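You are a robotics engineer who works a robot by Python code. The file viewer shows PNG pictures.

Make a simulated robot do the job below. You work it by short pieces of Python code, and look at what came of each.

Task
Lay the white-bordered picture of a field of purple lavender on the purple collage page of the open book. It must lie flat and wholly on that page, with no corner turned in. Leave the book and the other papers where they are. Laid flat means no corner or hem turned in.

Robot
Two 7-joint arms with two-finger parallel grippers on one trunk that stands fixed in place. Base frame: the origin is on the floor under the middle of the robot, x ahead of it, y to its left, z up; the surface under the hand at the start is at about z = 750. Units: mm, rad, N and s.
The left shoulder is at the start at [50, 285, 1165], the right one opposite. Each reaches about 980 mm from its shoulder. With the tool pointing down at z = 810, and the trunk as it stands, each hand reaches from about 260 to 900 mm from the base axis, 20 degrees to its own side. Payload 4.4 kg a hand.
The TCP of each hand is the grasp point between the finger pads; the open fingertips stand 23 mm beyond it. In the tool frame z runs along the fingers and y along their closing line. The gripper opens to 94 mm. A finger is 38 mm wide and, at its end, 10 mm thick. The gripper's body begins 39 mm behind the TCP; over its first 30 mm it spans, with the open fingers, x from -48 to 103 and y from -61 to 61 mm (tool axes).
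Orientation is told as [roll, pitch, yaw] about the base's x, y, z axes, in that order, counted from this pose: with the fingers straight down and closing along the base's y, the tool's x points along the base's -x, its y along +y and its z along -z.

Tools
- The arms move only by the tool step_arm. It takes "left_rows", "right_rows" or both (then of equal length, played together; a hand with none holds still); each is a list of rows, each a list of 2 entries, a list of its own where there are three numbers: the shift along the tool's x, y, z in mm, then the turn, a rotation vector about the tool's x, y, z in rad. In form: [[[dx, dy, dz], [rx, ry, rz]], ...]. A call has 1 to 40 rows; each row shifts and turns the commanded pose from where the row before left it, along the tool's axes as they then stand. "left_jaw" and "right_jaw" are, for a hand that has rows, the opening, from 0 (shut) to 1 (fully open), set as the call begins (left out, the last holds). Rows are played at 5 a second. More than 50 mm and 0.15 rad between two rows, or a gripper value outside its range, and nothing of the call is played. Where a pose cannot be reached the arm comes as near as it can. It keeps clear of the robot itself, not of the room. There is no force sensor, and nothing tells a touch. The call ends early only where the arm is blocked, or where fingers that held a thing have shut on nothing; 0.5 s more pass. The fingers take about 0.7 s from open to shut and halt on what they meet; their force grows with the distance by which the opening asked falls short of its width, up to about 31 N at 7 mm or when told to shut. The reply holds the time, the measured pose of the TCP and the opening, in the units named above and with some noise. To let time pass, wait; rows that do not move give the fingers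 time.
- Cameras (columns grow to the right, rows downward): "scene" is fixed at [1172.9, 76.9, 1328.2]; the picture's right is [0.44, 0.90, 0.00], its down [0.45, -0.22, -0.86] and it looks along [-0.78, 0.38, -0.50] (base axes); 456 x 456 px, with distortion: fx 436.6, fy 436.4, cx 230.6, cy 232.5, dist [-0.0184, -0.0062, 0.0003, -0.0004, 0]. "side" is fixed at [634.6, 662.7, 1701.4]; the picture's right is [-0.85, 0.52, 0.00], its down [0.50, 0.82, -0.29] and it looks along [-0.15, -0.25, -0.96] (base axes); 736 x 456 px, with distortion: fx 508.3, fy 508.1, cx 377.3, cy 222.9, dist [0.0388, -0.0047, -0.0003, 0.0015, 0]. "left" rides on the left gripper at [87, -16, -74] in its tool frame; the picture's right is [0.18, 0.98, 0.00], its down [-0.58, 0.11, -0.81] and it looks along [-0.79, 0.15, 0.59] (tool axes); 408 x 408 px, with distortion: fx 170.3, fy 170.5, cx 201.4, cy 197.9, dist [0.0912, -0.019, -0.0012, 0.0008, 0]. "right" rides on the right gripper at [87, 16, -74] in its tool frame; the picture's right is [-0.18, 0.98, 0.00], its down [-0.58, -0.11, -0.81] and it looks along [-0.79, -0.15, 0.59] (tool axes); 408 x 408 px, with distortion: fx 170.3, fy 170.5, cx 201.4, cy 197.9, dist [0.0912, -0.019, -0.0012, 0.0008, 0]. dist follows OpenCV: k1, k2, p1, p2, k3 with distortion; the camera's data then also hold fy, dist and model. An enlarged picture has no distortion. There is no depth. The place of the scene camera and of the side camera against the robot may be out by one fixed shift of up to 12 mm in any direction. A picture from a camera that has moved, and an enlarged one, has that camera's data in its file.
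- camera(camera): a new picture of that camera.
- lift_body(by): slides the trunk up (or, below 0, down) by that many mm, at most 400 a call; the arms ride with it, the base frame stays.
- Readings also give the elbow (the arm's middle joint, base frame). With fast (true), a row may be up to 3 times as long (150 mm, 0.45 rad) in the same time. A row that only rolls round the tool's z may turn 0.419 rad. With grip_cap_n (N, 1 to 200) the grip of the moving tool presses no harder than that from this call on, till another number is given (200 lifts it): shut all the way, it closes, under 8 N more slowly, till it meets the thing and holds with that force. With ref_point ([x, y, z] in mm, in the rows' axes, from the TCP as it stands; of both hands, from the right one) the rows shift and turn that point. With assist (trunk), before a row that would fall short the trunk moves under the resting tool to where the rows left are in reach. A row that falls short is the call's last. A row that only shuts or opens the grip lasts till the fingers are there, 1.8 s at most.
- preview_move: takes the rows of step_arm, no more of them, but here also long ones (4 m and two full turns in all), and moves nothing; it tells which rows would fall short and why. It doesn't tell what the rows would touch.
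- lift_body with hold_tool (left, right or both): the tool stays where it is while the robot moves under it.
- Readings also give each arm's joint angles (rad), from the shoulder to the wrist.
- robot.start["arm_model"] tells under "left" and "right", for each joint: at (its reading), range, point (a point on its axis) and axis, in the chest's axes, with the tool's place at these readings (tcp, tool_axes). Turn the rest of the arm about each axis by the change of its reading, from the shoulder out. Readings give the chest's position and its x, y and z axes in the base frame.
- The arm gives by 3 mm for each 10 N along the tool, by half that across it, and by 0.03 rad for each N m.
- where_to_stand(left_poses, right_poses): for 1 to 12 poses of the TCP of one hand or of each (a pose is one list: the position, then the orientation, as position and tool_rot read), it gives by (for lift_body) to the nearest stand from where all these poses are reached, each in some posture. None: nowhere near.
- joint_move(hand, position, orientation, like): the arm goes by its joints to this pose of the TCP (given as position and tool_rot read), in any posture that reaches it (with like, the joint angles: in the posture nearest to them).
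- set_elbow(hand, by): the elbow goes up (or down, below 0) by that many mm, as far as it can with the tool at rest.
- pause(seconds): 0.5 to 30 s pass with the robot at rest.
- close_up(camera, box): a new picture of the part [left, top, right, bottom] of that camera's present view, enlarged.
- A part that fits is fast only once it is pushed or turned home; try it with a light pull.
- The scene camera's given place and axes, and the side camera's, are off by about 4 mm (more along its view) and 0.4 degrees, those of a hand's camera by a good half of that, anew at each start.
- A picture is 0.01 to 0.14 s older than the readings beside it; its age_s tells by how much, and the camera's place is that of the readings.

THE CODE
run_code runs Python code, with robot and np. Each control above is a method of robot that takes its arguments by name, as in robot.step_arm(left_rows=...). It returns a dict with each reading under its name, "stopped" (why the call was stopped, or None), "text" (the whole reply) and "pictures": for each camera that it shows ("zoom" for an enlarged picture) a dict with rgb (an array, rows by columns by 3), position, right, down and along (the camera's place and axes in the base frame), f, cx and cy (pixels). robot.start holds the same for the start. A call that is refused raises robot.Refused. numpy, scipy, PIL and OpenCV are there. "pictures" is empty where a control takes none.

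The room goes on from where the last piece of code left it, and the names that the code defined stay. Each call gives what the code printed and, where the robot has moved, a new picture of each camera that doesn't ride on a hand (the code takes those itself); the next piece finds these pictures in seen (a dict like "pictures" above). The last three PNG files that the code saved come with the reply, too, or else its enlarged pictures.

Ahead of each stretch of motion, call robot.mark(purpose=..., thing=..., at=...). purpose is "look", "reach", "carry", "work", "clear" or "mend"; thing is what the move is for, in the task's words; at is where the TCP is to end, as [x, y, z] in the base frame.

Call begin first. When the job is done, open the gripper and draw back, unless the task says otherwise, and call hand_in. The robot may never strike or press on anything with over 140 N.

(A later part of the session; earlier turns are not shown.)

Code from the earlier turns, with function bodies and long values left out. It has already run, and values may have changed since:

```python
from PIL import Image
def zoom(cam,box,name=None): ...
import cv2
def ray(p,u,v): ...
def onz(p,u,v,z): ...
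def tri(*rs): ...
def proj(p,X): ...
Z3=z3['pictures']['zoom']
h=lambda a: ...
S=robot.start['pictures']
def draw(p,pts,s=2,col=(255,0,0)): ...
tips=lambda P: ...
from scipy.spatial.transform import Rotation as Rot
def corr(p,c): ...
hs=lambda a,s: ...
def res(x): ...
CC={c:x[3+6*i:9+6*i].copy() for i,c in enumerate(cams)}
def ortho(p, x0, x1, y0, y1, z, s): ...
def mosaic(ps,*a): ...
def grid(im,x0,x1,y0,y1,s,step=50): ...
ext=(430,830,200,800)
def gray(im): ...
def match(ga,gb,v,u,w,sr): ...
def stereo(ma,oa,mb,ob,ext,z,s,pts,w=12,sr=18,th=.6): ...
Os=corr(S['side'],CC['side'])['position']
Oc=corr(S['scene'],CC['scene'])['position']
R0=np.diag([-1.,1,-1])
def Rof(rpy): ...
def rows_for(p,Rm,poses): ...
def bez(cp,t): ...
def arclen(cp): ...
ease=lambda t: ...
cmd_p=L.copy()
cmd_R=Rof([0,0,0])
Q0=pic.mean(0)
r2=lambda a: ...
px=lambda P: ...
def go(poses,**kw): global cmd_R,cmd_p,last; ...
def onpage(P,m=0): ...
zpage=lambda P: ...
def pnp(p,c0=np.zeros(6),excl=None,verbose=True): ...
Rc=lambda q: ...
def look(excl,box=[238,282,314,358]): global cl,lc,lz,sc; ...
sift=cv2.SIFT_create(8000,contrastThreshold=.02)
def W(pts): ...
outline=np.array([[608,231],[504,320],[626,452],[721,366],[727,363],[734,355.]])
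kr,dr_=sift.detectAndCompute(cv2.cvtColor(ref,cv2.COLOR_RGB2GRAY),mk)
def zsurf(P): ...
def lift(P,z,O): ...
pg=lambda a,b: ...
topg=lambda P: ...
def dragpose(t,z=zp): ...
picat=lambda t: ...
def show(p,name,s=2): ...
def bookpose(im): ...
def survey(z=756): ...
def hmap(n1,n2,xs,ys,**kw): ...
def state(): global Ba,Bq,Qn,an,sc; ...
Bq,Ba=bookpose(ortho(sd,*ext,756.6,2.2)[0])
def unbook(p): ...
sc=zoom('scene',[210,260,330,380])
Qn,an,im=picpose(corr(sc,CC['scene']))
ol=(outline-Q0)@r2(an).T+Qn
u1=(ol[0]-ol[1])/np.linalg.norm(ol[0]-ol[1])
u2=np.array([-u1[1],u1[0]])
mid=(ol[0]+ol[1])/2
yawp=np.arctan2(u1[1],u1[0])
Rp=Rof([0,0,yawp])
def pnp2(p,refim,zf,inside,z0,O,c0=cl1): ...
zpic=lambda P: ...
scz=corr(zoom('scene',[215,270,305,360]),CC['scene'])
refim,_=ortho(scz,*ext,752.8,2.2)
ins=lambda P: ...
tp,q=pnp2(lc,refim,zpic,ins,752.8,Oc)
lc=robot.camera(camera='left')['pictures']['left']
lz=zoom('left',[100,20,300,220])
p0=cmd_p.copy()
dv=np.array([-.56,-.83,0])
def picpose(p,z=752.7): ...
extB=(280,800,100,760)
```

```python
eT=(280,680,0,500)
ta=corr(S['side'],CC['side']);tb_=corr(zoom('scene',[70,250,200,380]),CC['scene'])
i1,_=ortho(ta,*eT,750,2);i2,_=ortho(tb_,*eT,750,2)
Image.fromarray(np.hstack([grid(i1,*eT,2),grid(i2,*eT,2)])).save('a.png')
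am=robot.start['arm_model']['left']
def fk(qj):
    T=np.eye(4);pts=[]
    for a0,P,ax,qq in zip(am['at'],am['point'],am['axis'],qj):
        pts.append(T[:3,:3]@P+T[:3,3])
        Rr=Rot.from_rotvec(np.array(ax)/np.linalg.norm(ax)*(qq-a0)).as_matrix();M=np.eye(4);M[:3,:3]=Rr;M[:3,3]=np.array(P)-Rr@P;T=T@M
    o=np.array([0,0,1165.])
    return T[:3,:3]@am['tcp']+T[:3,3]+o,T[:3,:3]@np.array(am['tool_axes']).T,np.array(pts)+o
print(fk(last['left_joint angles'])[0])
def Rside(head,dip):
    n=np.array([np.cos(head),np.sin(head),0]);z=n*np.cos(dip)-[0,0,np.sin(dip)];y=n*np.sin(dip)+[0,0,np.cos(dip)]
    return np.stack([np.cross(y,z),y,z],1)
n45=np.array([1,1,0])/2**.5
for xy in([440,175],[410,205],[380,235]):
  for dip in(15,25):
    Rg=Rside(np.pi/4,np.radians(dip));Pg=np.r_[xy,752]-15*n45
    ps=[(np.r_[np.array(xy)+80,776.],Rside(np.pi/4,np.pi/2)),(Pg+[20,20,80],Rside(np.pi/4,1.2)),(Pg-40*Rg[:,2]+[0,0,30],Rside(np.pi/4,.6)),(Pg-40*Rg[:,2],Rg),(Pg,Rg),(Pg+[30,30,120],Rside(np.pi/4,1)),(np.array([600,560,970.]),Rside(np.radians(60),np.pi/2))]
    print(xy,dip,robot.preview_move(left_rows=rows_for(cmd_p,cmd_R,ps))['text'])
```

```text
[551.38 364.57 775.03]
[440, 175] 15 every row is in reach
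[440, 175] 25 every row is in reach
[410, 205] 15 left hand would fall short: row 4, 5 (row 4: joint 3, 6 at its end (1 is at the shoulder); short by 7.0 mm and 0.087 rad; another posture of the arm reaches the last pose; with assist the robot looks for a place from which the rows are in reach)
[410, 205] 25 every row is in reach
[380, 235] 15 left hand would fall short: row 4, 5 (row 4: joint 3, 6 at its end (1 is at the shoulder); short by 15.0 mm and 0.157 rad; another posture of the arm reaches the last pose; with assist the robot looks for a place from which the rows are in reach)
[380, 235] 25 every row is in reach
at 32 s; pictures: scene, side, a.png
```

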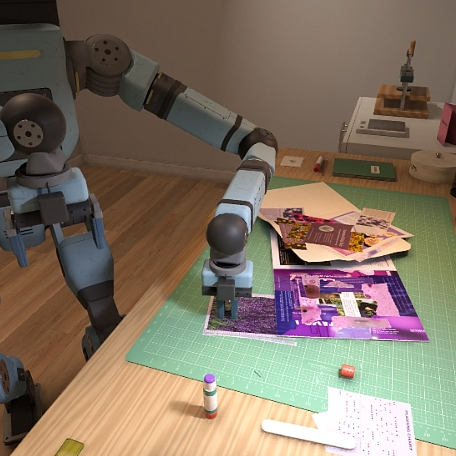

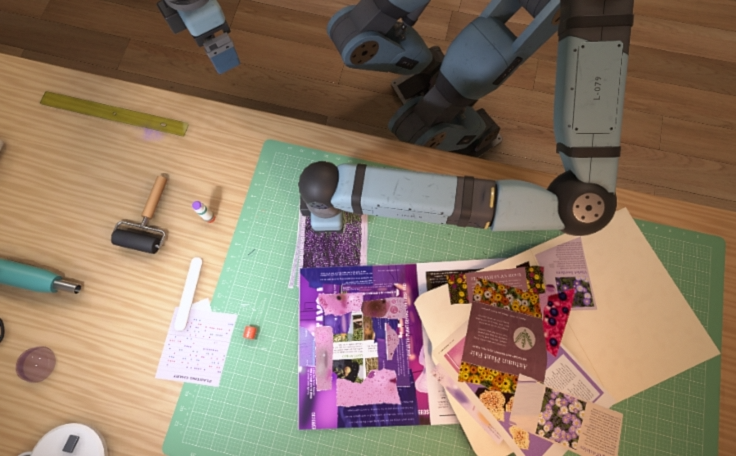

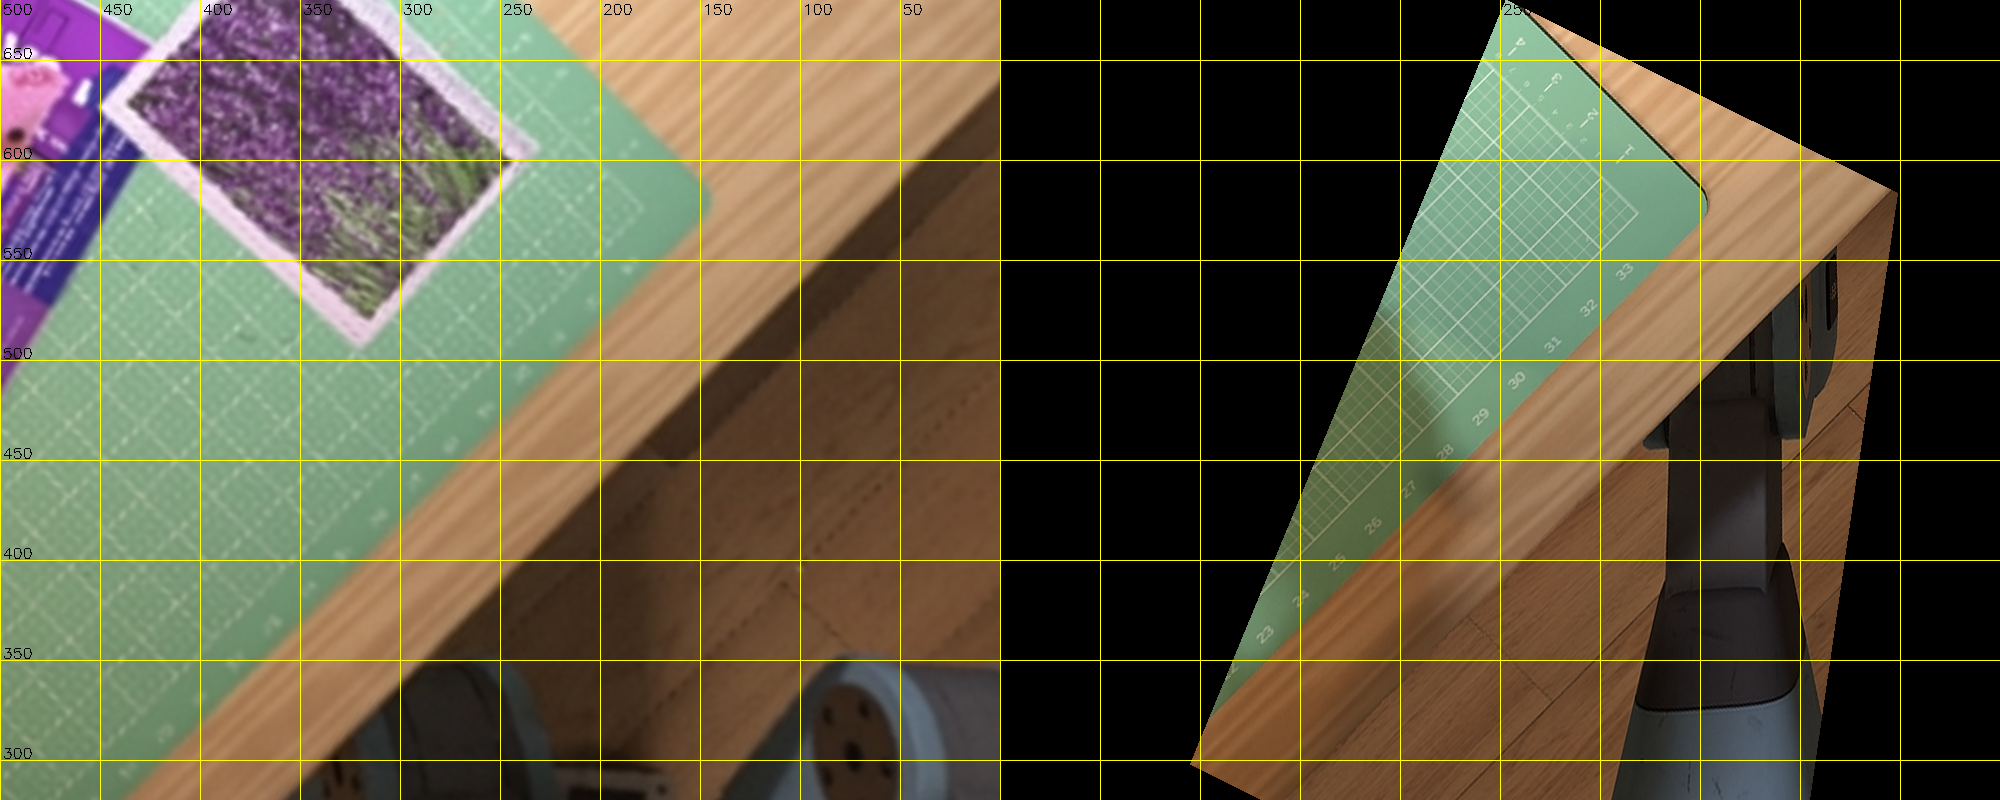

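```python
p0=cmd_p.copy();pe=np.array([510,263,p0[2]])
f,ln=arclen([p0,p0+dv*35,pe+[8,35,0],pe]);N=14
poses=[(f(ease(i/N)),Rof([0,0,yawp+np.radians(-14.8)*ease(np.clip((ease(i/N)-.2)/.8,0,1))])) for i in range(1,N+1)]
print(robot.preview_move(left_rows=rows_for(cmd_p,cmd_R,poses))['text'])
robot.mark(purpose='mend',thing='picture of a field of purple lavender',at=[510,263,775])
go(poses)
def state(box):
    global sc,Bq,Ba,Qn,an,ol,lc
    sd=corr(zoom('side',[250,230,490,440]),CC['side']);Bq,Ba=bookpose(ortho(sd,*ext,756.2,2.2)[0])
    sc=zoom('scene',box);show(sc,'a.png')
    lc=robot.camera(camera='left')['pictures']['left'];lz=zoom('left',[100,40,300,240])
    Image.fromarray(np.hstack([lc['rgb'],lz['rgb']])).resize((1632,816),Image.LANCZOS).save('c.png')
    Qn,an,_=picpose(corr(sc,CC['scene']));ol=(outline-Q0)@r2(an).T+Qn;print(ol,'inside table edge',(ol.sum(1)-639)/2**.5)
state([130,235,300,405])
```

```text
every row is in reach
cmd [510.  263.  772.3] stopped None
t: 34.9
left_position: [513.2, 264.2, 776.1]
left_tool_rot: [0.004, -0.001, -0.785]
left_width: 14.0
left_joint angles: [0.723, 0.799, -1.065, 1.883, 0.993, -1.587, 0.143]
left_elbow: [260.3, 574.2, 942.6]
right_position: [584.1, 83.6, 1019.7]
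right_tool_rot: [0.0, 0.001, -0.001]
right_width: 94.0
right_joint angles: [1.555, 0.082, -1.508, 1.415, -1.597, 1.63, -1.808]
right_elbow: [468.9, -301.0, 1160.6]
left joints allow a turn about the tool's z of: [3.316, -3.316]
trunk travel left (down, up): [-244.0, 319.0]
chest position: [-0.8, -0.3, 1164.2]
chest axes: [[1.0, 0.0, 0.0003], [0.0, 1.0, 0.0001], [-0.0003, -0.0001, 1.0]]
book inl 754 page centre shift [ 2.67 10.28] [-2.94 10.2 ] ang 1.2271792027864075
inl 499 729 centre [542.4  299.37] ang -2.9908460582889473 scale 1.0012061385665225
[[530.28 187.1 ]
 [431.07 281.41]
 [559.79 406.86]
 [650.17 316.02]
 [656.01 312.71]
 [662.58 304.36]] inside table edge [ 55.43  51.95 231.68 231.36 233.15 231.89]
at 35 s; pictures: scene, side, a.png, c.png
```

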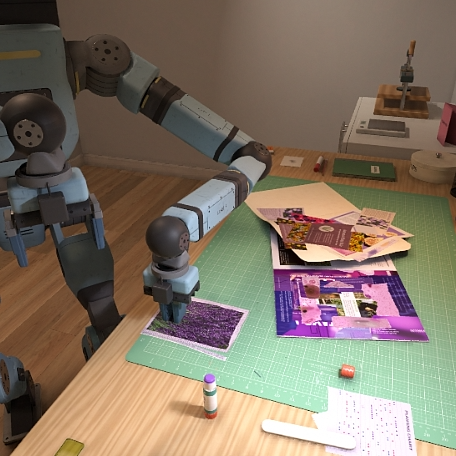

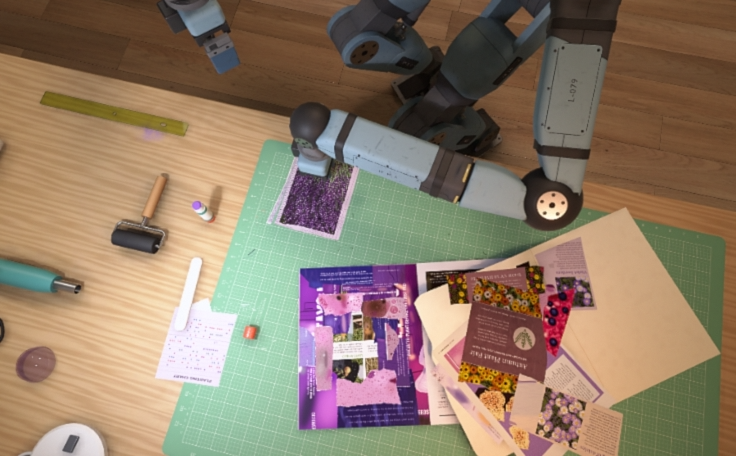

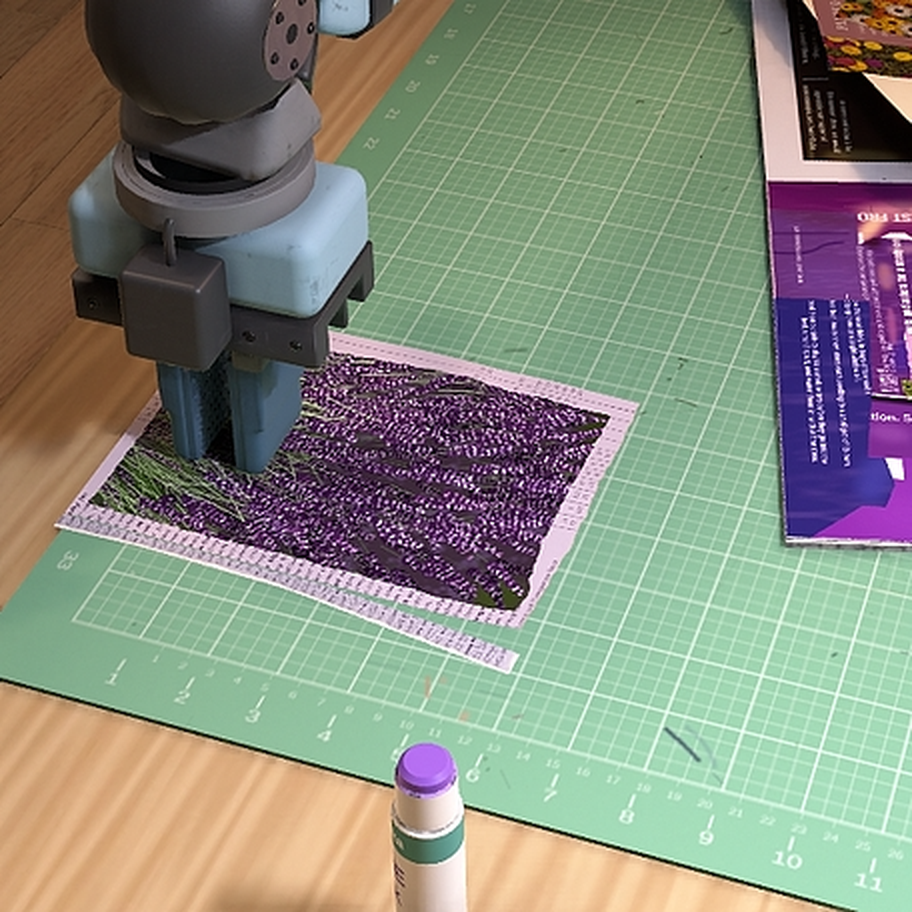

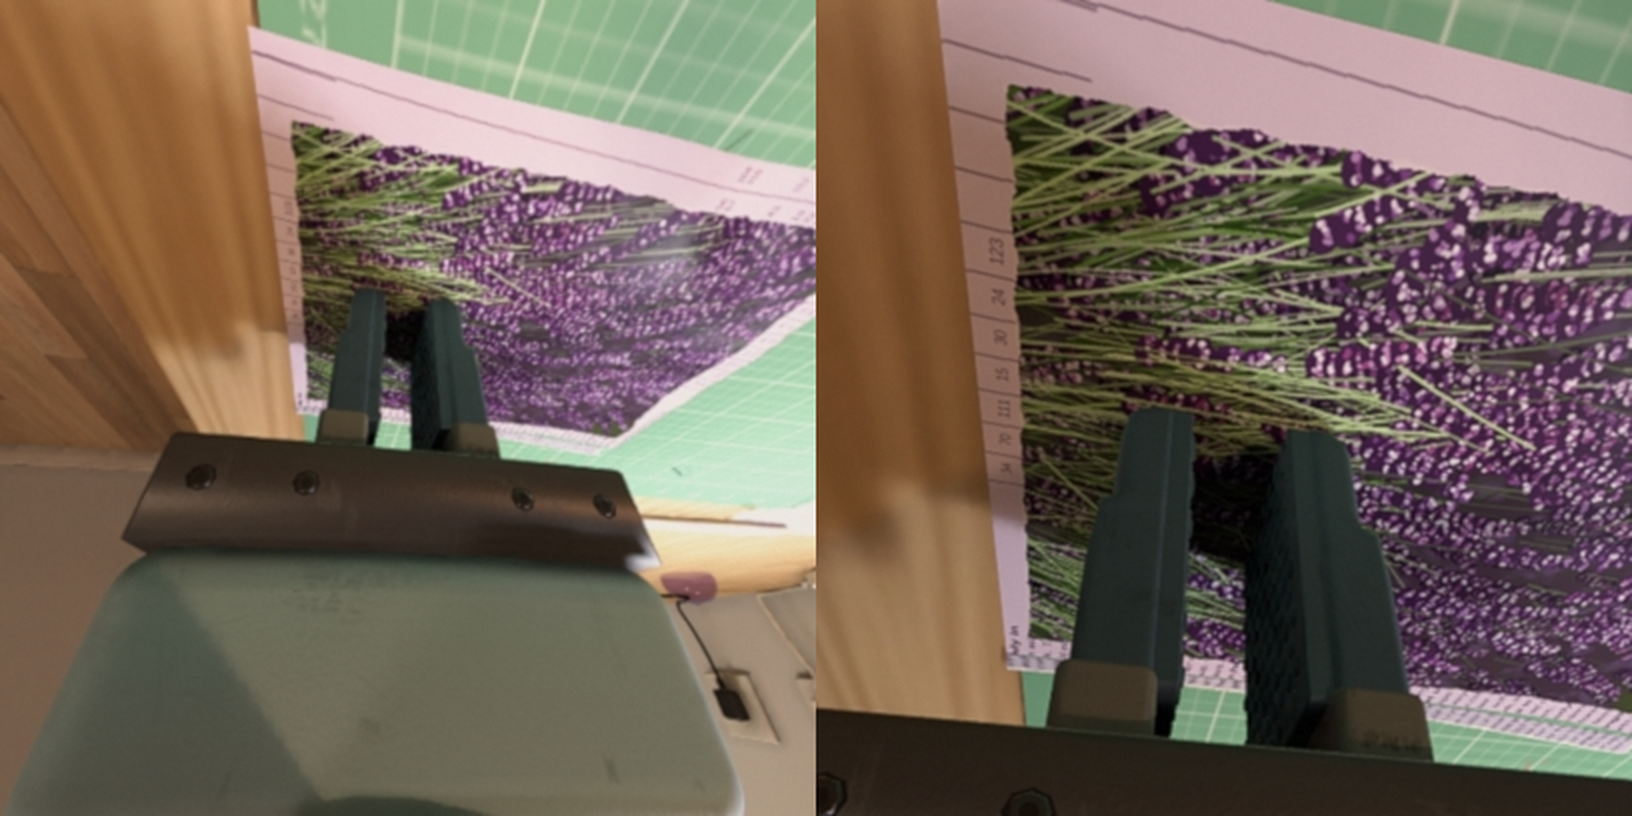

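```python
p0=cmd_p.copy();Rk=cmd_R.copy()
robot.mark(purpose='mend',thing='picture of a field of purple lavender',at=[512,265,775])
go([(p0+n45*95*a+[0,0,z],Rk) for a,z in((0,5),(.1,13),(.35,18),(.65,18),(.9,13),(1,7),(1,3),(1,1),(1,0))])
p0=cmd_p.copy();N=13;y0=Rot.from_matrix(cmd_R@R0).as_euler('xyz')[2]
go([(p0-n45*92*ease(i/N),Rof([0,0,y0-np.radians(1.4)*ease(i/N)])) for i in range(1,N+1)])
state([100,235,270,405])
```

```text
cmd [577.18 330.18 772.3 ] stopped None
t: 37.2
left_position: [578.6, 330.6, 775.6]
left_tool_rot: [0.003, 0.001, -0.785]
left_width: 13.2
left_joint angles: [0.775, 0.822, -1.021, 1.681, 1.054, -1.543, -0.068]
left_elbow: [266.6, 578.5, 960.3]
right_position: [584.0, 83.6, 1019.6]
right_tool_rot: [0.0, 0.001, -0.001]
right_width: 94.0
right_joint angles: [1.555, 0.082, -1.508, 1.415, -1.597, 1.63, -1.808]
right_elbow: [468.9, -301.0, 1160.6]
left joints allow a turn about the tool's z of: [2.967, -3.665]
trunk travel left (down, up): [-244.0, 319.0]
chest position: [-0.8, -0.3, 1164.2]
chest axes: [[1.0, 0.0, 0.0004], [0.0, 1.0, 0.0002], [-0.0004, -0.0002, 1.0]]
cmd [512.12 265.12 772.3 ] stopped None
t: 40.4
left_position: [516.4, 265.0, 777.2]
left_tool_rot: [0.0, 0.0, -0.809]
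left_width: 13.4
left_joint angles: [0.728, 0.798, -1.068, 1.871, 0.998, -1.585, 0.112]
left_elbow: [261.4, 574.0, 941.9]
right_position: [584.1, 83.7, 1019.6]
right_tool_rot: [0.0, 0.001, -0.001]
right_width: 94.0
right_joint angles: [1.553, 0.082, -1.508, 1.415, -1.597, 1.628, -1.808]
right_elbow: [468.9, -301.0, 1160.6]
left joints allow a turn about the tool's z of: [3.142, -3.316]
trunk travel left (down, up): [-244.0, 319.0]
chest position: [-0.8, -0.3, 1164.7]
chest axes: [[1.0, 0.0, 0.0003], [0.0, 1.0, 0.0001], [-0.0003, -0.0001, 1.0]]
book inl 755 page centre shift [ 2.72 10.3 ] [-2.91 10.25] ang 1.2519864277720472
inl 276 348 centre [479.49 234.21] ang -4.820431345427083 scale 0.9980521066755051
[[463.79 122.38]
 [367.64 219.81]
 [500.3  341.09]
 [587.73 247.41]
 [593.46 243.92]
 [599.76 235.36]] inside table edge [-37.36 -36.46 143.11 138.69 140.27 138.68]
at 40 s; pictures: scene, side, a.png, c.png
```

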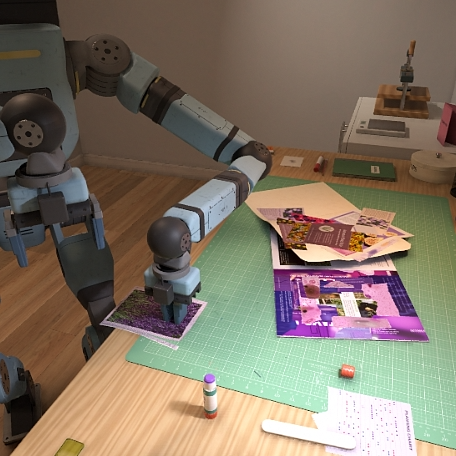

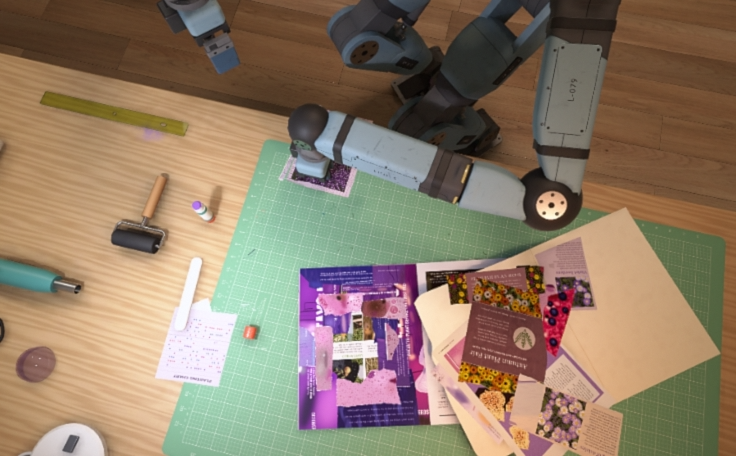

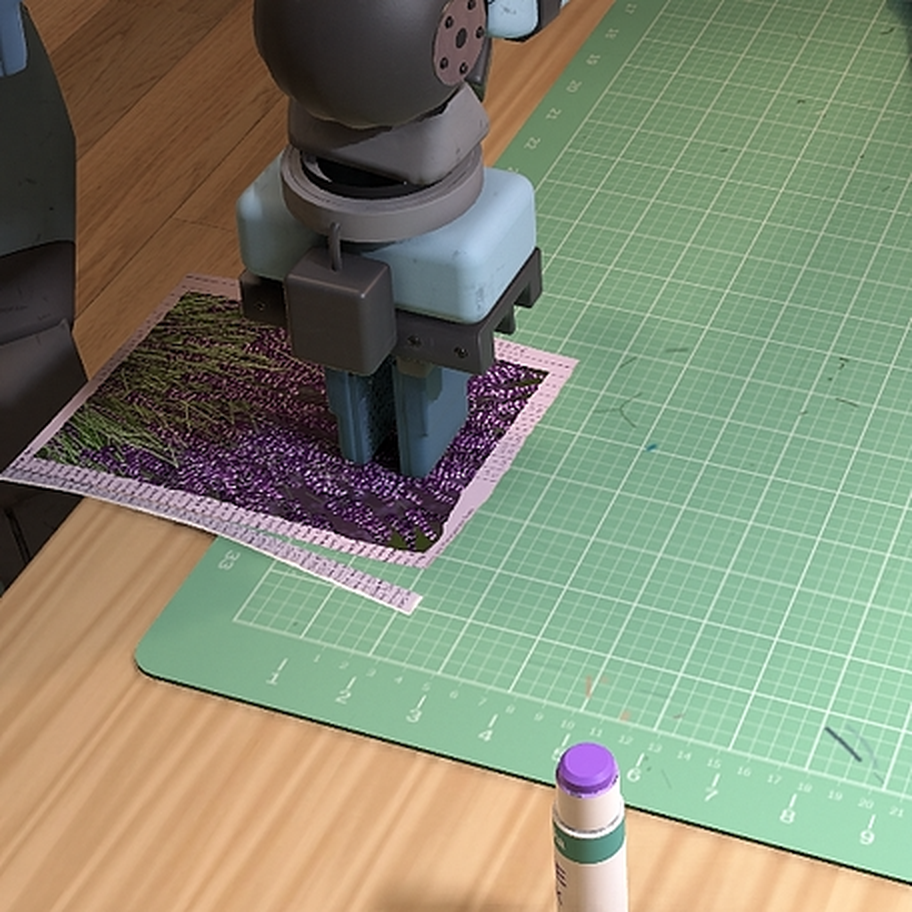

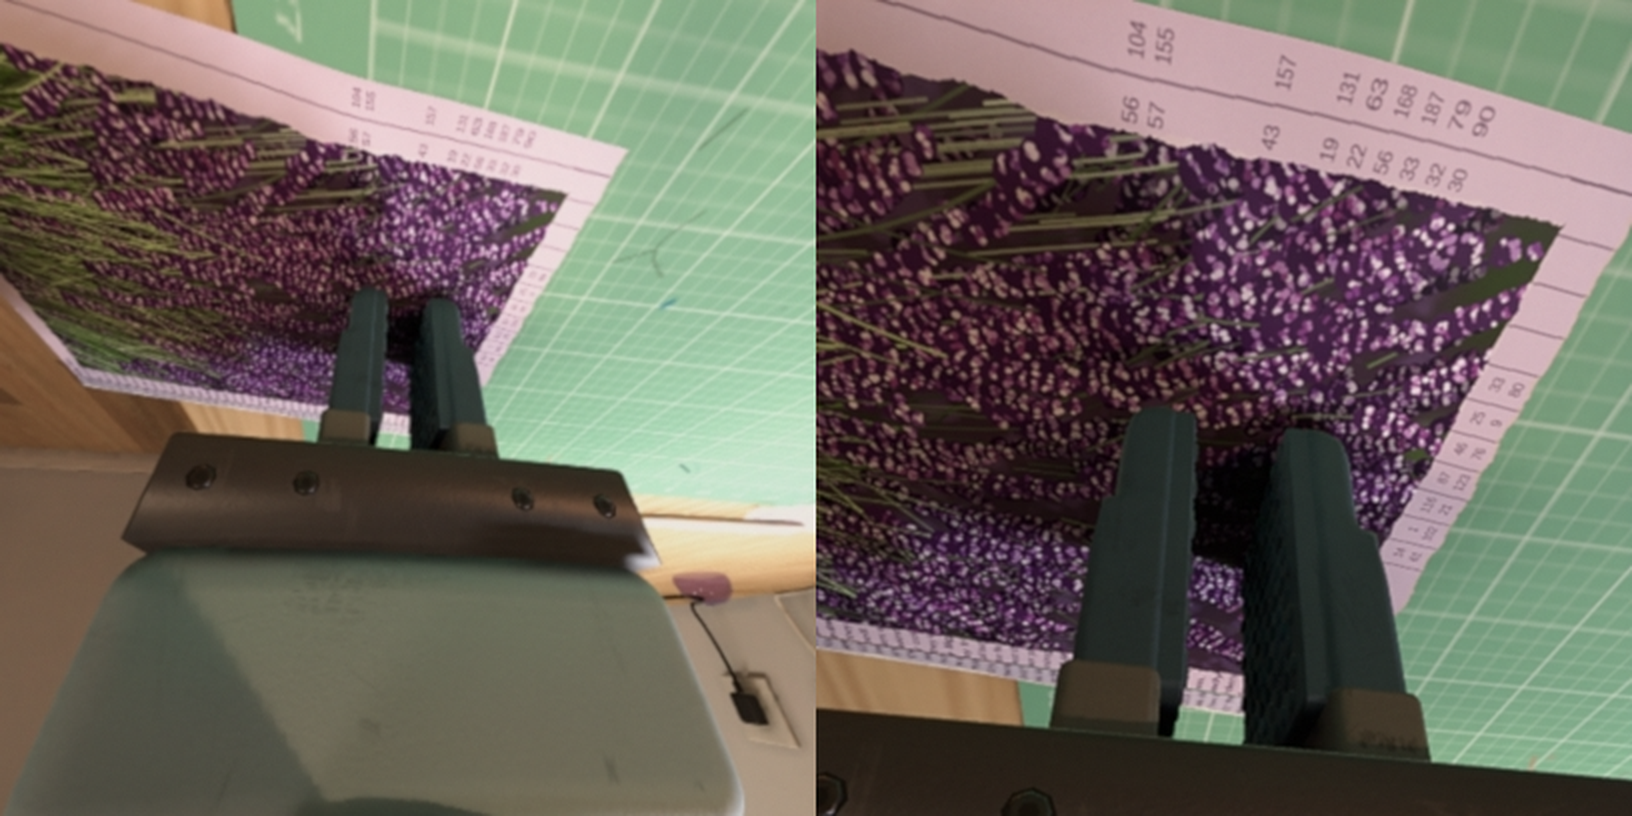

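```python
ABm=(ol[0]+ol[1])/2;t45=np.array([1,-1,0])/2**.5
E0=np.r_[ABm,0]+n45*37+t45*3      # point of the table's edge under the picture's middle line
off=np.array([-1.0,1.0,-1.5])     # tracked command minus map
dip=np.radians(22)
def sidepose(n,z,d,head=np.pi/4):
    Rg=Rside(head,d);return (E0+n45*n+[0,0,z]-23*Rg[:,2]+off,Rg)
lift_=[(cmd_p+[0,0,5],cmd_R),(cmd_p+[0,0,16],cmd_R)]
st=lift_[-1][0]-off-[0,0,23];n0=(st-E0)@n45;lat=(st-E0)@t45;print(n0,lat)
f,ln=arclen([[n0,st[2]],[n0-15,860],[-60,880],[-58,770],[-48,754]]);N=18
y0=Rot.from_matrix(cmd_R@R0).as_euler('xyz')[2]
poses=[]
for i in range(1,N+1):
    s=ease(i/N);n_,z_=f(s);p_,R_2=sidepose(n_,z_,np.pi/2+(dip-np.pi/2)*s,(y0+np.pi/2)*(1-s)+np.pi/4*s);poses.append((p_+t45*lat*(1-s),R_2))
    low=p_-off+R_2@[0,-35,23];body=p_-off+R_2@[0,-61,-39];print(i,'%.0f %.0f | %.0f %.0f'%((low-E0)@n45,low[2],(body-E0)@n45,body[2]),end='; ')
pv=robot.preview_move(left_rows=rows_for(cmd_p,cmd_R,lift_+poses+[sidepose(-9,751,dip)]))['text'];print(pv)
if pv.startswith('every'):
    robot.mark(purpose='reach',thing='picture of a field of purple lavender',at=[float(v) for v in sidepose(-9,751,dip)[0]])
    go(lift_);go(poses,left_jaw=50/94,grip_cap_n=200)
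    lc=robot.camera(camera='left')['pictures']['left'];lz=zoom('left',[140,40,340,240])
    Image.fromarray(np.hstack([lc['rgb'],lz['rgb']])).resize((1632,816),Image.LANCZOS).save('c.png')
    sc=zoom('scene',[60,220,220,380]);show(sc,'a.png')
```

```text
97.65791312307294 0.09835368624553896
1 62 768 | 36 830; 2 61 773 | 33 834; 3 59 780 | 28 839; 4 54 789 | 20 846; 5 46 799 | 8 854; 6 35 808 | -8 860; 7 20 816 | -27 863; 8 3 820 | -49 862; 9 -16 819 | -72 856; 10 -35 812 | -94 843; 11 -50 800 | -113 825; 12 -61 784 | -125 803; 13 -66 767 | -132 780; 14 -68 751 | -135 760; 15 -67 738 | -134 743; 16 -65 729 | -132 730; 17 -62 723 | -129 723; 18 -61 722 | -128 721; every row is in reach
cmd [512.12 265.12 788.3 ] stopped None
t: 41.2
left_position: [513.7, 265.1, 789.4]
left_tool_rot: [0.0, 0.004, -0.809]
left_width: 13.5
left_joint angles: [0.74, 0.808, -1.058, 1.895, 1.018, -1.609, 0.12]
left_elbow: [261.8, 576.9, 947.9]
right_position: [584.2, 83.6, 1019.6]
right_tool_rot: [0.0, 0.001, -0.001]
right_width: 94.0
right_joint angles: [1.553, 0.082, -1.508, 1.415, -1.597, 1.63, -1.808]
right_elbow: [468.9, -301.0, 1160.6]
left joints allow a turn about the tool's z of: [3.142, -3.316]
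trunk travel left (down, up): [-244.0, 319.0]
chest position: [-0.6, -0.3, 1164.7]
chest axes: [[1.0, 0.0, 0.0001], [0.0, 1.0, 0.0001], [-0.0001, -0.0001, 1.0]]
cmd [393.98 147.12 761.12] stopped None
t: 45.1
left_position: [394.7, 146.9, 763.9]
left_tool_rot: [1.18, -0.001, -0.787]
left_width: 49.1
left_joint angles: [1.473, -0.028, -2.501, 1.983, 0.92, -1.99, 1.529]
left_elbow: [464.7, 263.4, 1110.2]
right_position: [584.2, 83.6, 1019.4]
right_tool_rot: [0.0, 0.001, -0.001]
right_width: 94.0
right_joint angles: [1.553, 0.082, -1.508, 1.415, -1.597, 1.628, -1.81]
right_elbow: [468.9, -301.0, 1160.6]
left joints allow a turn about the tool's z of: [4.538, -1.396]
trunk travel left (down, up): [-244.0, 319.0]
chest position: [-0.6, -0.4, 1165.0]
chest axes: [[1.0, 0.0, 0.0001], [0.0, 1.0, 0.0003], [-0.0001, -0.0003, 1.0]]
at 45 s; pictures: scene, side, c.png, a.png
```

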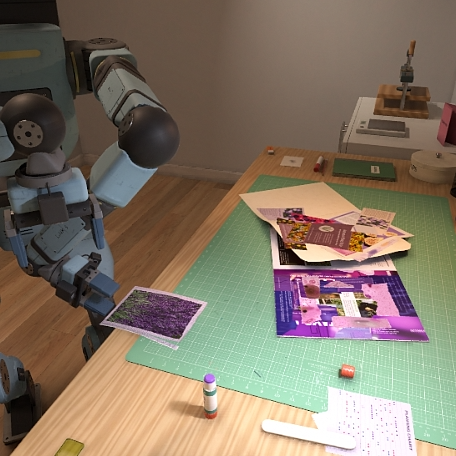

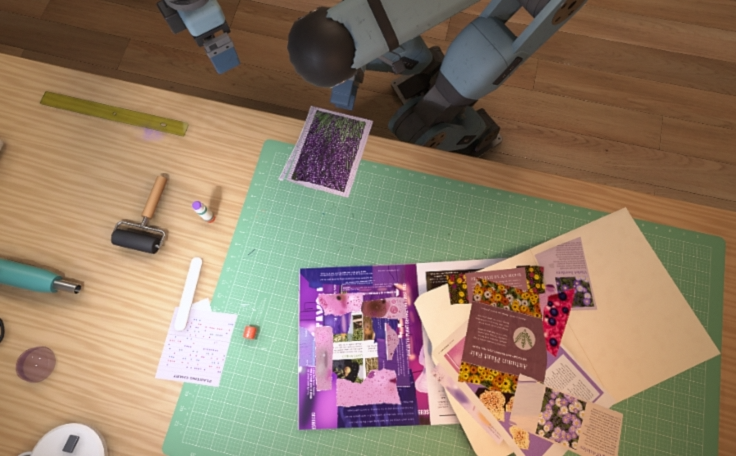

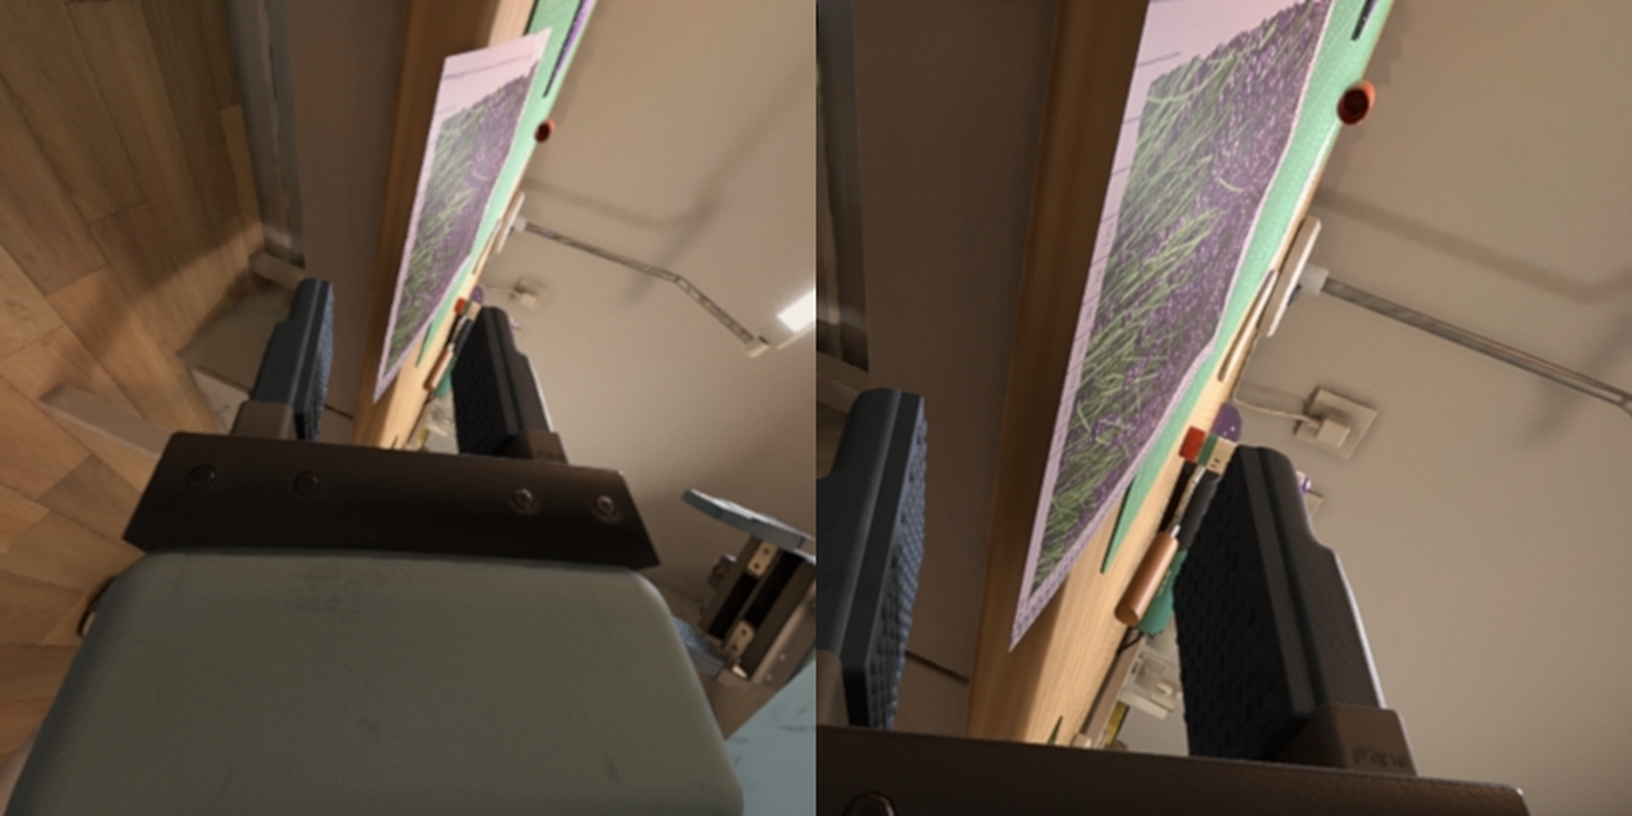

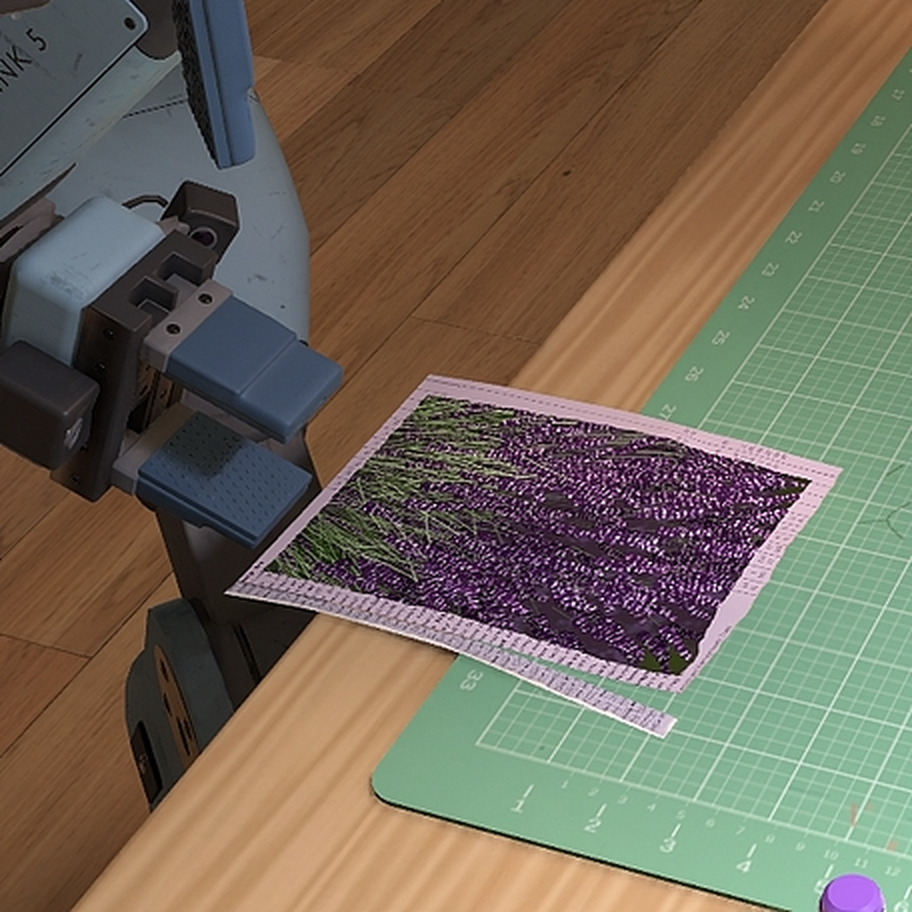

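```python
qc=corr(sc,CC['scene']);sz=corr(zoom('side',[265,75,425,205]),CC['side']);show(sz,'a.png')
for nm,a,b in(('A',(225,594),(374,404)),('B',(430,375),(444,57))):
    P,e=tri(ray(qc,*h(a)),ray(corr(lc,np.array([-2,1,0,0,0,0.])),*h(b)));print(nm,P,e,(P-E0)@n45)
Pm=np.array(last['left_position']);Rm=Rof(last['left_tool_rot'])
print('tips predicted',proj(qc,[Pm+Rm@[sx*17.5,sy*24.5,23] for sx in(-1,1) for sy in(-1,1)])*2+.5)
print('tip centre',(Pm+23*Rm[:,2]-E0)@n45,(Pm+23*Rm[:,2])[2])
eF=(0,680,480,1180)
fa=[corr(zoom('side',b),CC['side']) for b in [[380,190,736,456],[390,230,600,360],[390,325,600,456],[520,195,730,326],[520,300,730,431]]]
fb=[corr(zoom('scene',b),CC['scene']) for b in [[225,120,435,330],[230,170,340,280],[315,170,425,280]]]
f1=mosaic(fa,*eF,765,1.5);f2=mosaic(fb,*eF,765,1.5)
xs=np.arange(600,60,-25);ys=np.arange(1100,540,-25)
HH=stereo(f1,Os,f2,Oc,eF,765,1.5,[(a,b) for a in xs for b in ys],w=14,sr=50,th=.6).reshape(len(xs),len(ys),4)
print('    ',' '.join('%4d'%y for y in ys))
for X,row in zip(xs,HH):print('%4d'%X,' '.join('%4.0f'%(p[2]-zpage(p)+3.75) if p[3]<1.5 else '   .' for p in row))
Image.fromarray(grid(f1,*eF,1.5)).save('b.png')
Image.fromarray(grid(mosaic([corr(p,CC['side']) for p in [S['side'],Z3]],*eF,757,1.5),*eF,1.5)).save('c.png')
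```

```text
A [460.06 123.66 745.7 ] [0.039867156589601736, 0.03986715658958967] -39.18266819280246
B [368.02 220.79 745.72] [1.44387839782192, 1.4438783978218888] -35.58577702446817
tips predicted [[258.92 532.54]
 [285.46 444.84]
 [310.74 475.63]
 [338.02 388.97]]
tip centre -47.7006990751482 755.1387334201968
     1100 1075 1050 1025 1000  975  950  925  900  875  850  825  800  775  750  725  700  675  650  625  600  575  550
 600    .    .    .    .    .    .    .    .    .    .    .    .    .    4    4    4    4    4    4    4    4    4    4
 575    .    .    .    .    .    .    .    .    .    .    .    .    5    4    4    4    4    4    4    4    4    4    4
 550    .    .    .    .    .    .    .    .    .    .    .    .    .    .    .    .    4    4    4    4    4    4    4
 525    .    .    .    .    .    .    .    .    .    .    .   20   20   20   20   21   22    .    4    4    4    4    4
 500    .    .    .    .    .    .    .    .    .    .   21   21   19   18   19   19   21   22   24    .    .    .    4
 475    .    .    .    .    .    .    .    .    .    .   20   19   18   17   17   18   19   21    .    .    .    .    4
 450    .    .    .    .    .    .    .    .    .   15    .    .   16   16   16   17   19    .    .   23    .    .    4
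 425    .    .    .    .    .    .    .    .   10   14   16    .   18   14   15   17   18   19   20   21   27    .    .
 400    .    .    .    .    .    .    .    6    8   12   14   14   15   13   14   16   17   17   18   20   25    5    .
 375    .    .    .    .    .    .    .    4    7   10   12   11    .   11   13    .   14   15   17   22   25    4    1
 350    .    .    .    .    .    .    1    2    6    8    .    9    8    9   11   12   11   14   16   21   26    1    0
 325    .    .    .    .    .    .    1    2    3    3    .    .    7    6    8    8   10   12   15    .    .    1    1
 300    .    .    .    .    .    .    .    1    2    2    2    .    .    .    5    6    9    .    .   21    .    .    1
 275    .    .    .    .    .    .    .    1    2    .    .    .    .    .    3    4    5    .   17    .    .    1    1
 250    .    .    .    .  -14    .    .    1    .    .    .    .    .    .    3    3    3    .    .    .    1    1    1
 225    .    .    .    .    1  -14    .    1    .    .    .    .    .    4    3    3    2    4    7    .    1    1    1
 200    .    .    2    1    1  -14    1    1    .    .    .    .    .    .    .    2    2    2    4    .    1    1    .
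 175    .    .   -0   -0    .    .    1    .    .    .    .    .    .    .    .    .    .    .    2    .    .    1    .
 150    .    1   -1    1    0    .    1    .    .    .    .    .    .    .    .    .    .    .    .    .    1    .    .
 125    .    .   -0   -1   -1    0    1    2    .    .    .    .    .    .    .    .    .    .    .    2    .    7    .
 100    .    .    .   -1    0   -0    1    2    .    .    .    .    .    .    .    .    .    .    .    1   -1    .    .
  75    .    .    .    .   -1   -1   -1   -0    1    2    1    2    2    .    .    .    .    .    0    .    .    .    .
at 45 s; pictures: a.png, b.png, c.png
```

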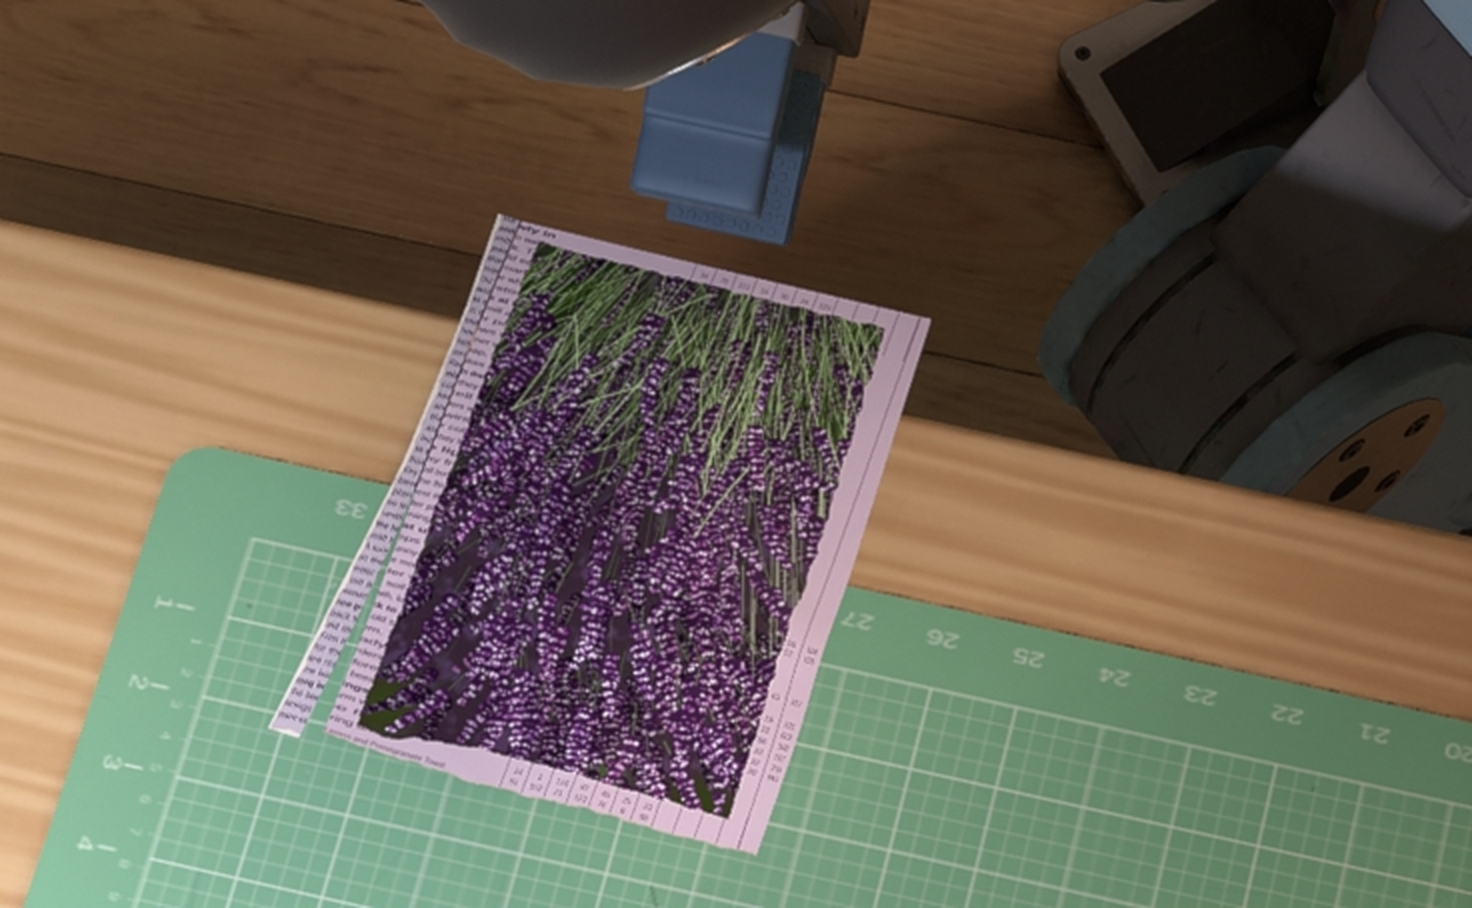

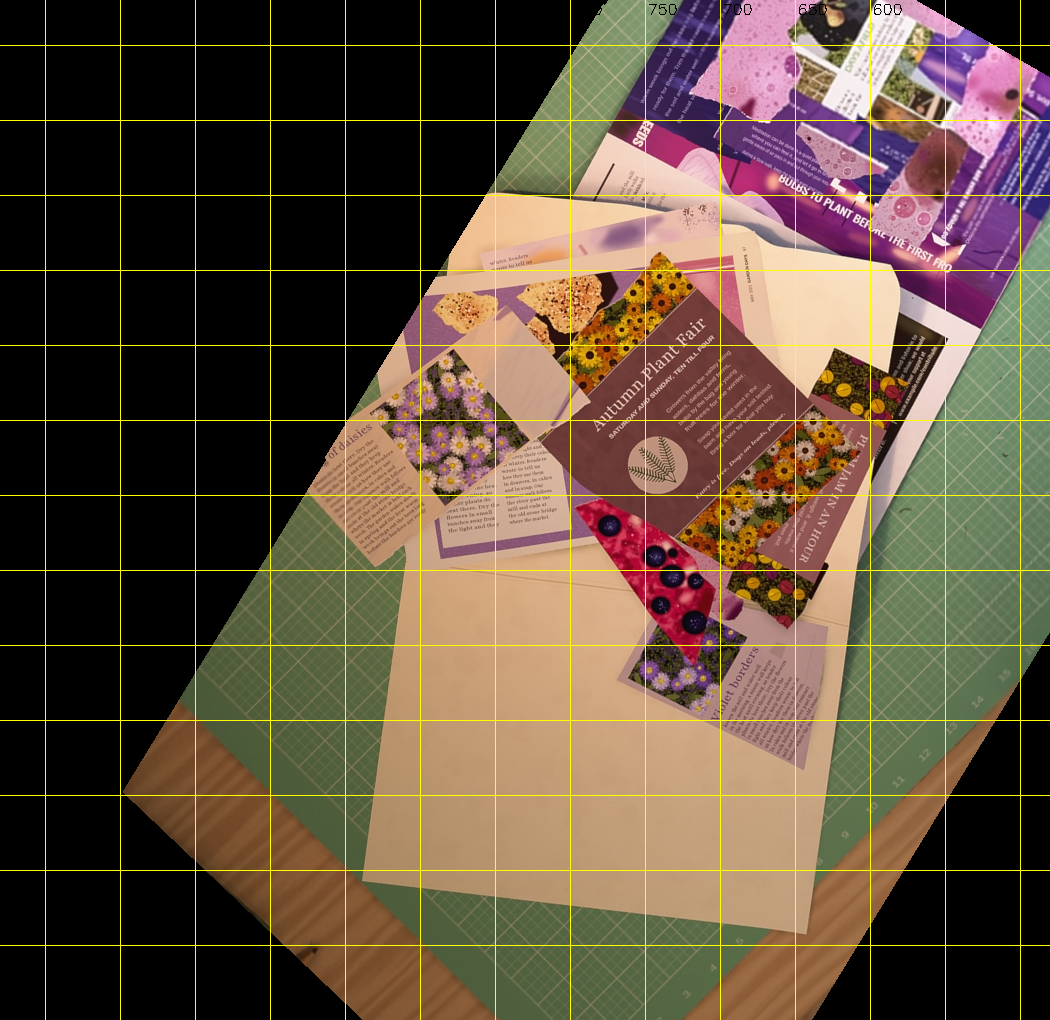

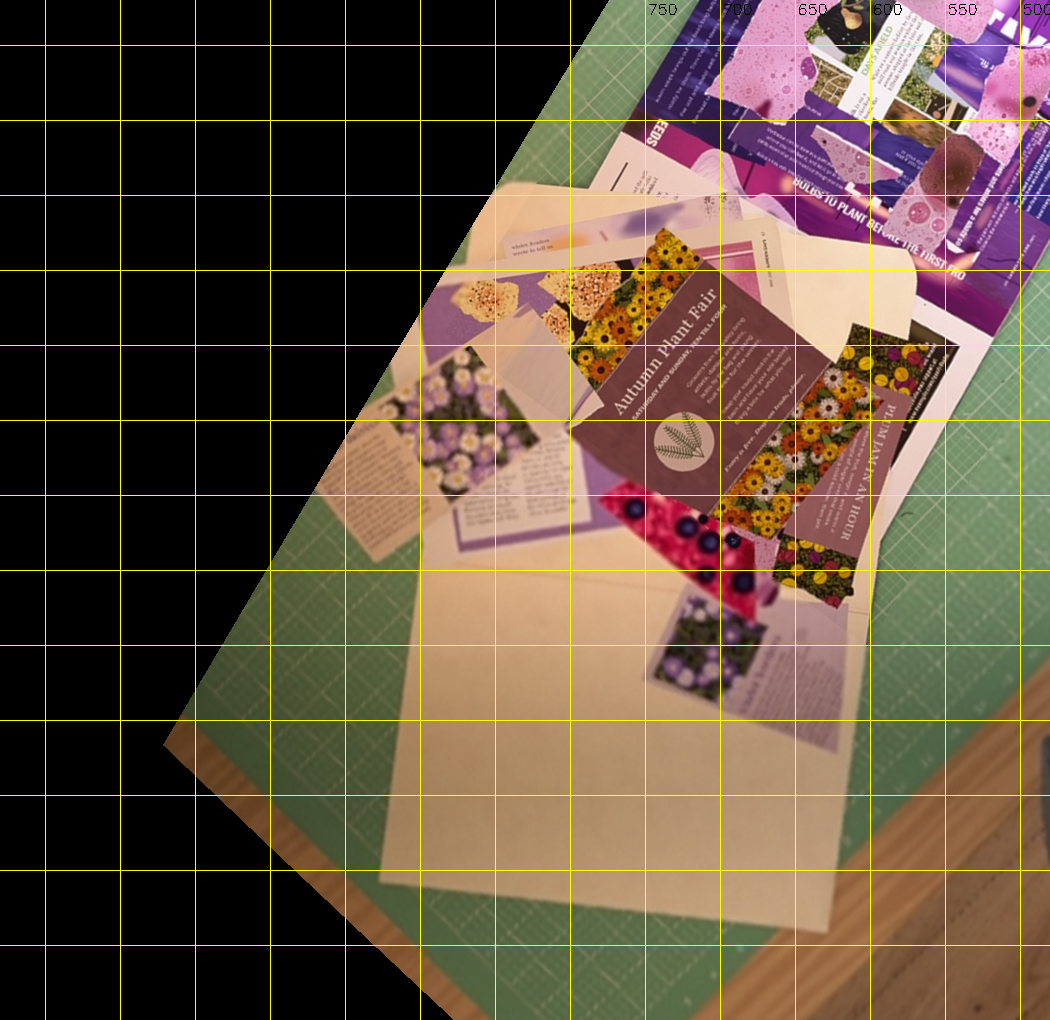

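```python
poses=[sidepose(-48+39*ease(i/5),754-3.5*ease(i/5),dip+np.radians(1)*ease(i/5)) for i in range(1,6)]
pv=robot.preview_move(left_rows=rows_for(cmd_p,cmd_R,poses))['text'];print(pv)
assert pv.startswith('every')
go(poses,left_jaw=42/94)
go([(cmd_p,cmd_R)],left_jaw=0,grip_cap_n=6)
def hand(box=[140,40,340,240]):
    global lc,lz
    lc=robot.camera(camera='left')['pictures']['left'];lz=zoom('left',box)
    Image.fromarray(np.hstack([lc['rgb'],lz['rgb']])).resize((1632,816),Image.LANCZOS).save('c.png')
hand();sc=zoom('scene',[60,220,220,380]);show(sc,'a.png')
```

```text
every row is in reach
cmd [421.66 174.8  757.99] stopped None
t: 46.5
left_position: [424.3, 175.2, 760.4]
left_tool_rot: [1.168, -0.004, -0.785]
left_width: 41.6
left_joint angles: [1.511, 0.035, -2.536, 1.977, 0.86, -1.911, 1.487]
left_elbow: [469.1, 289.9, 1125.9]
right_position: [584.3, 83.7, 1019.5]
right_tool_rot: [0.0, 0.001, -0.001]
right_width: 94.0
right_joint angles: [1.553, 0.082, -1.508, 1.415, -1.597, 1.628, -1.808]
right_elbow: [468.9, -301.0, 1160.6]
left joints allow a turn about the tool's z of: [4.363, -1.571]
trunk travel left (down, up): [-244.0, 319.0]
chest position: [-0.5, -0.3, 1165.0]
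chest axes: [[1.0, 0.0, 0.0], [0.0, 1.0, 0.0001], [0.0, -0.0001, 1.0]]
cmd [421.66 174.8  757.99] stopped None
t: 50.0
left_position: [423.9, 175.2, 761.0]
left_tool_rot: [1.169, -0.003, -0.784]
left_width: 2.1
left_joint angles: [1.511, 0.037, -2.536, 1.977, 0.862, -1.915, 1.487]
left_elbow: [469.1, 289.9, 1125.9]
right_position: [584.2, 83.7, 1019.5]
right_tool_rot: [0.0, 0.001, -0.001]
right_width: 94.0
right_joint angles: [1.553, 0.082, -1.508, 1.415, -1.597, 1.628, -1.808]
right_elbow: [468.9, -301.0, 1160.6]
left joints allow a turn about the tool's z of: [4.363, -1.571]
trunk travel left (down, up): [-244.0, 319.0]
chest position: [-0.7, -0.2, 1165.0]
chest axes: [[1.0, 0.0, 0.0002], [0.0, 1.0, 0.0], [-0.0002, 0.0, 1.0]]
at 50 s; pictures: scene, side, c.png, a.png
```

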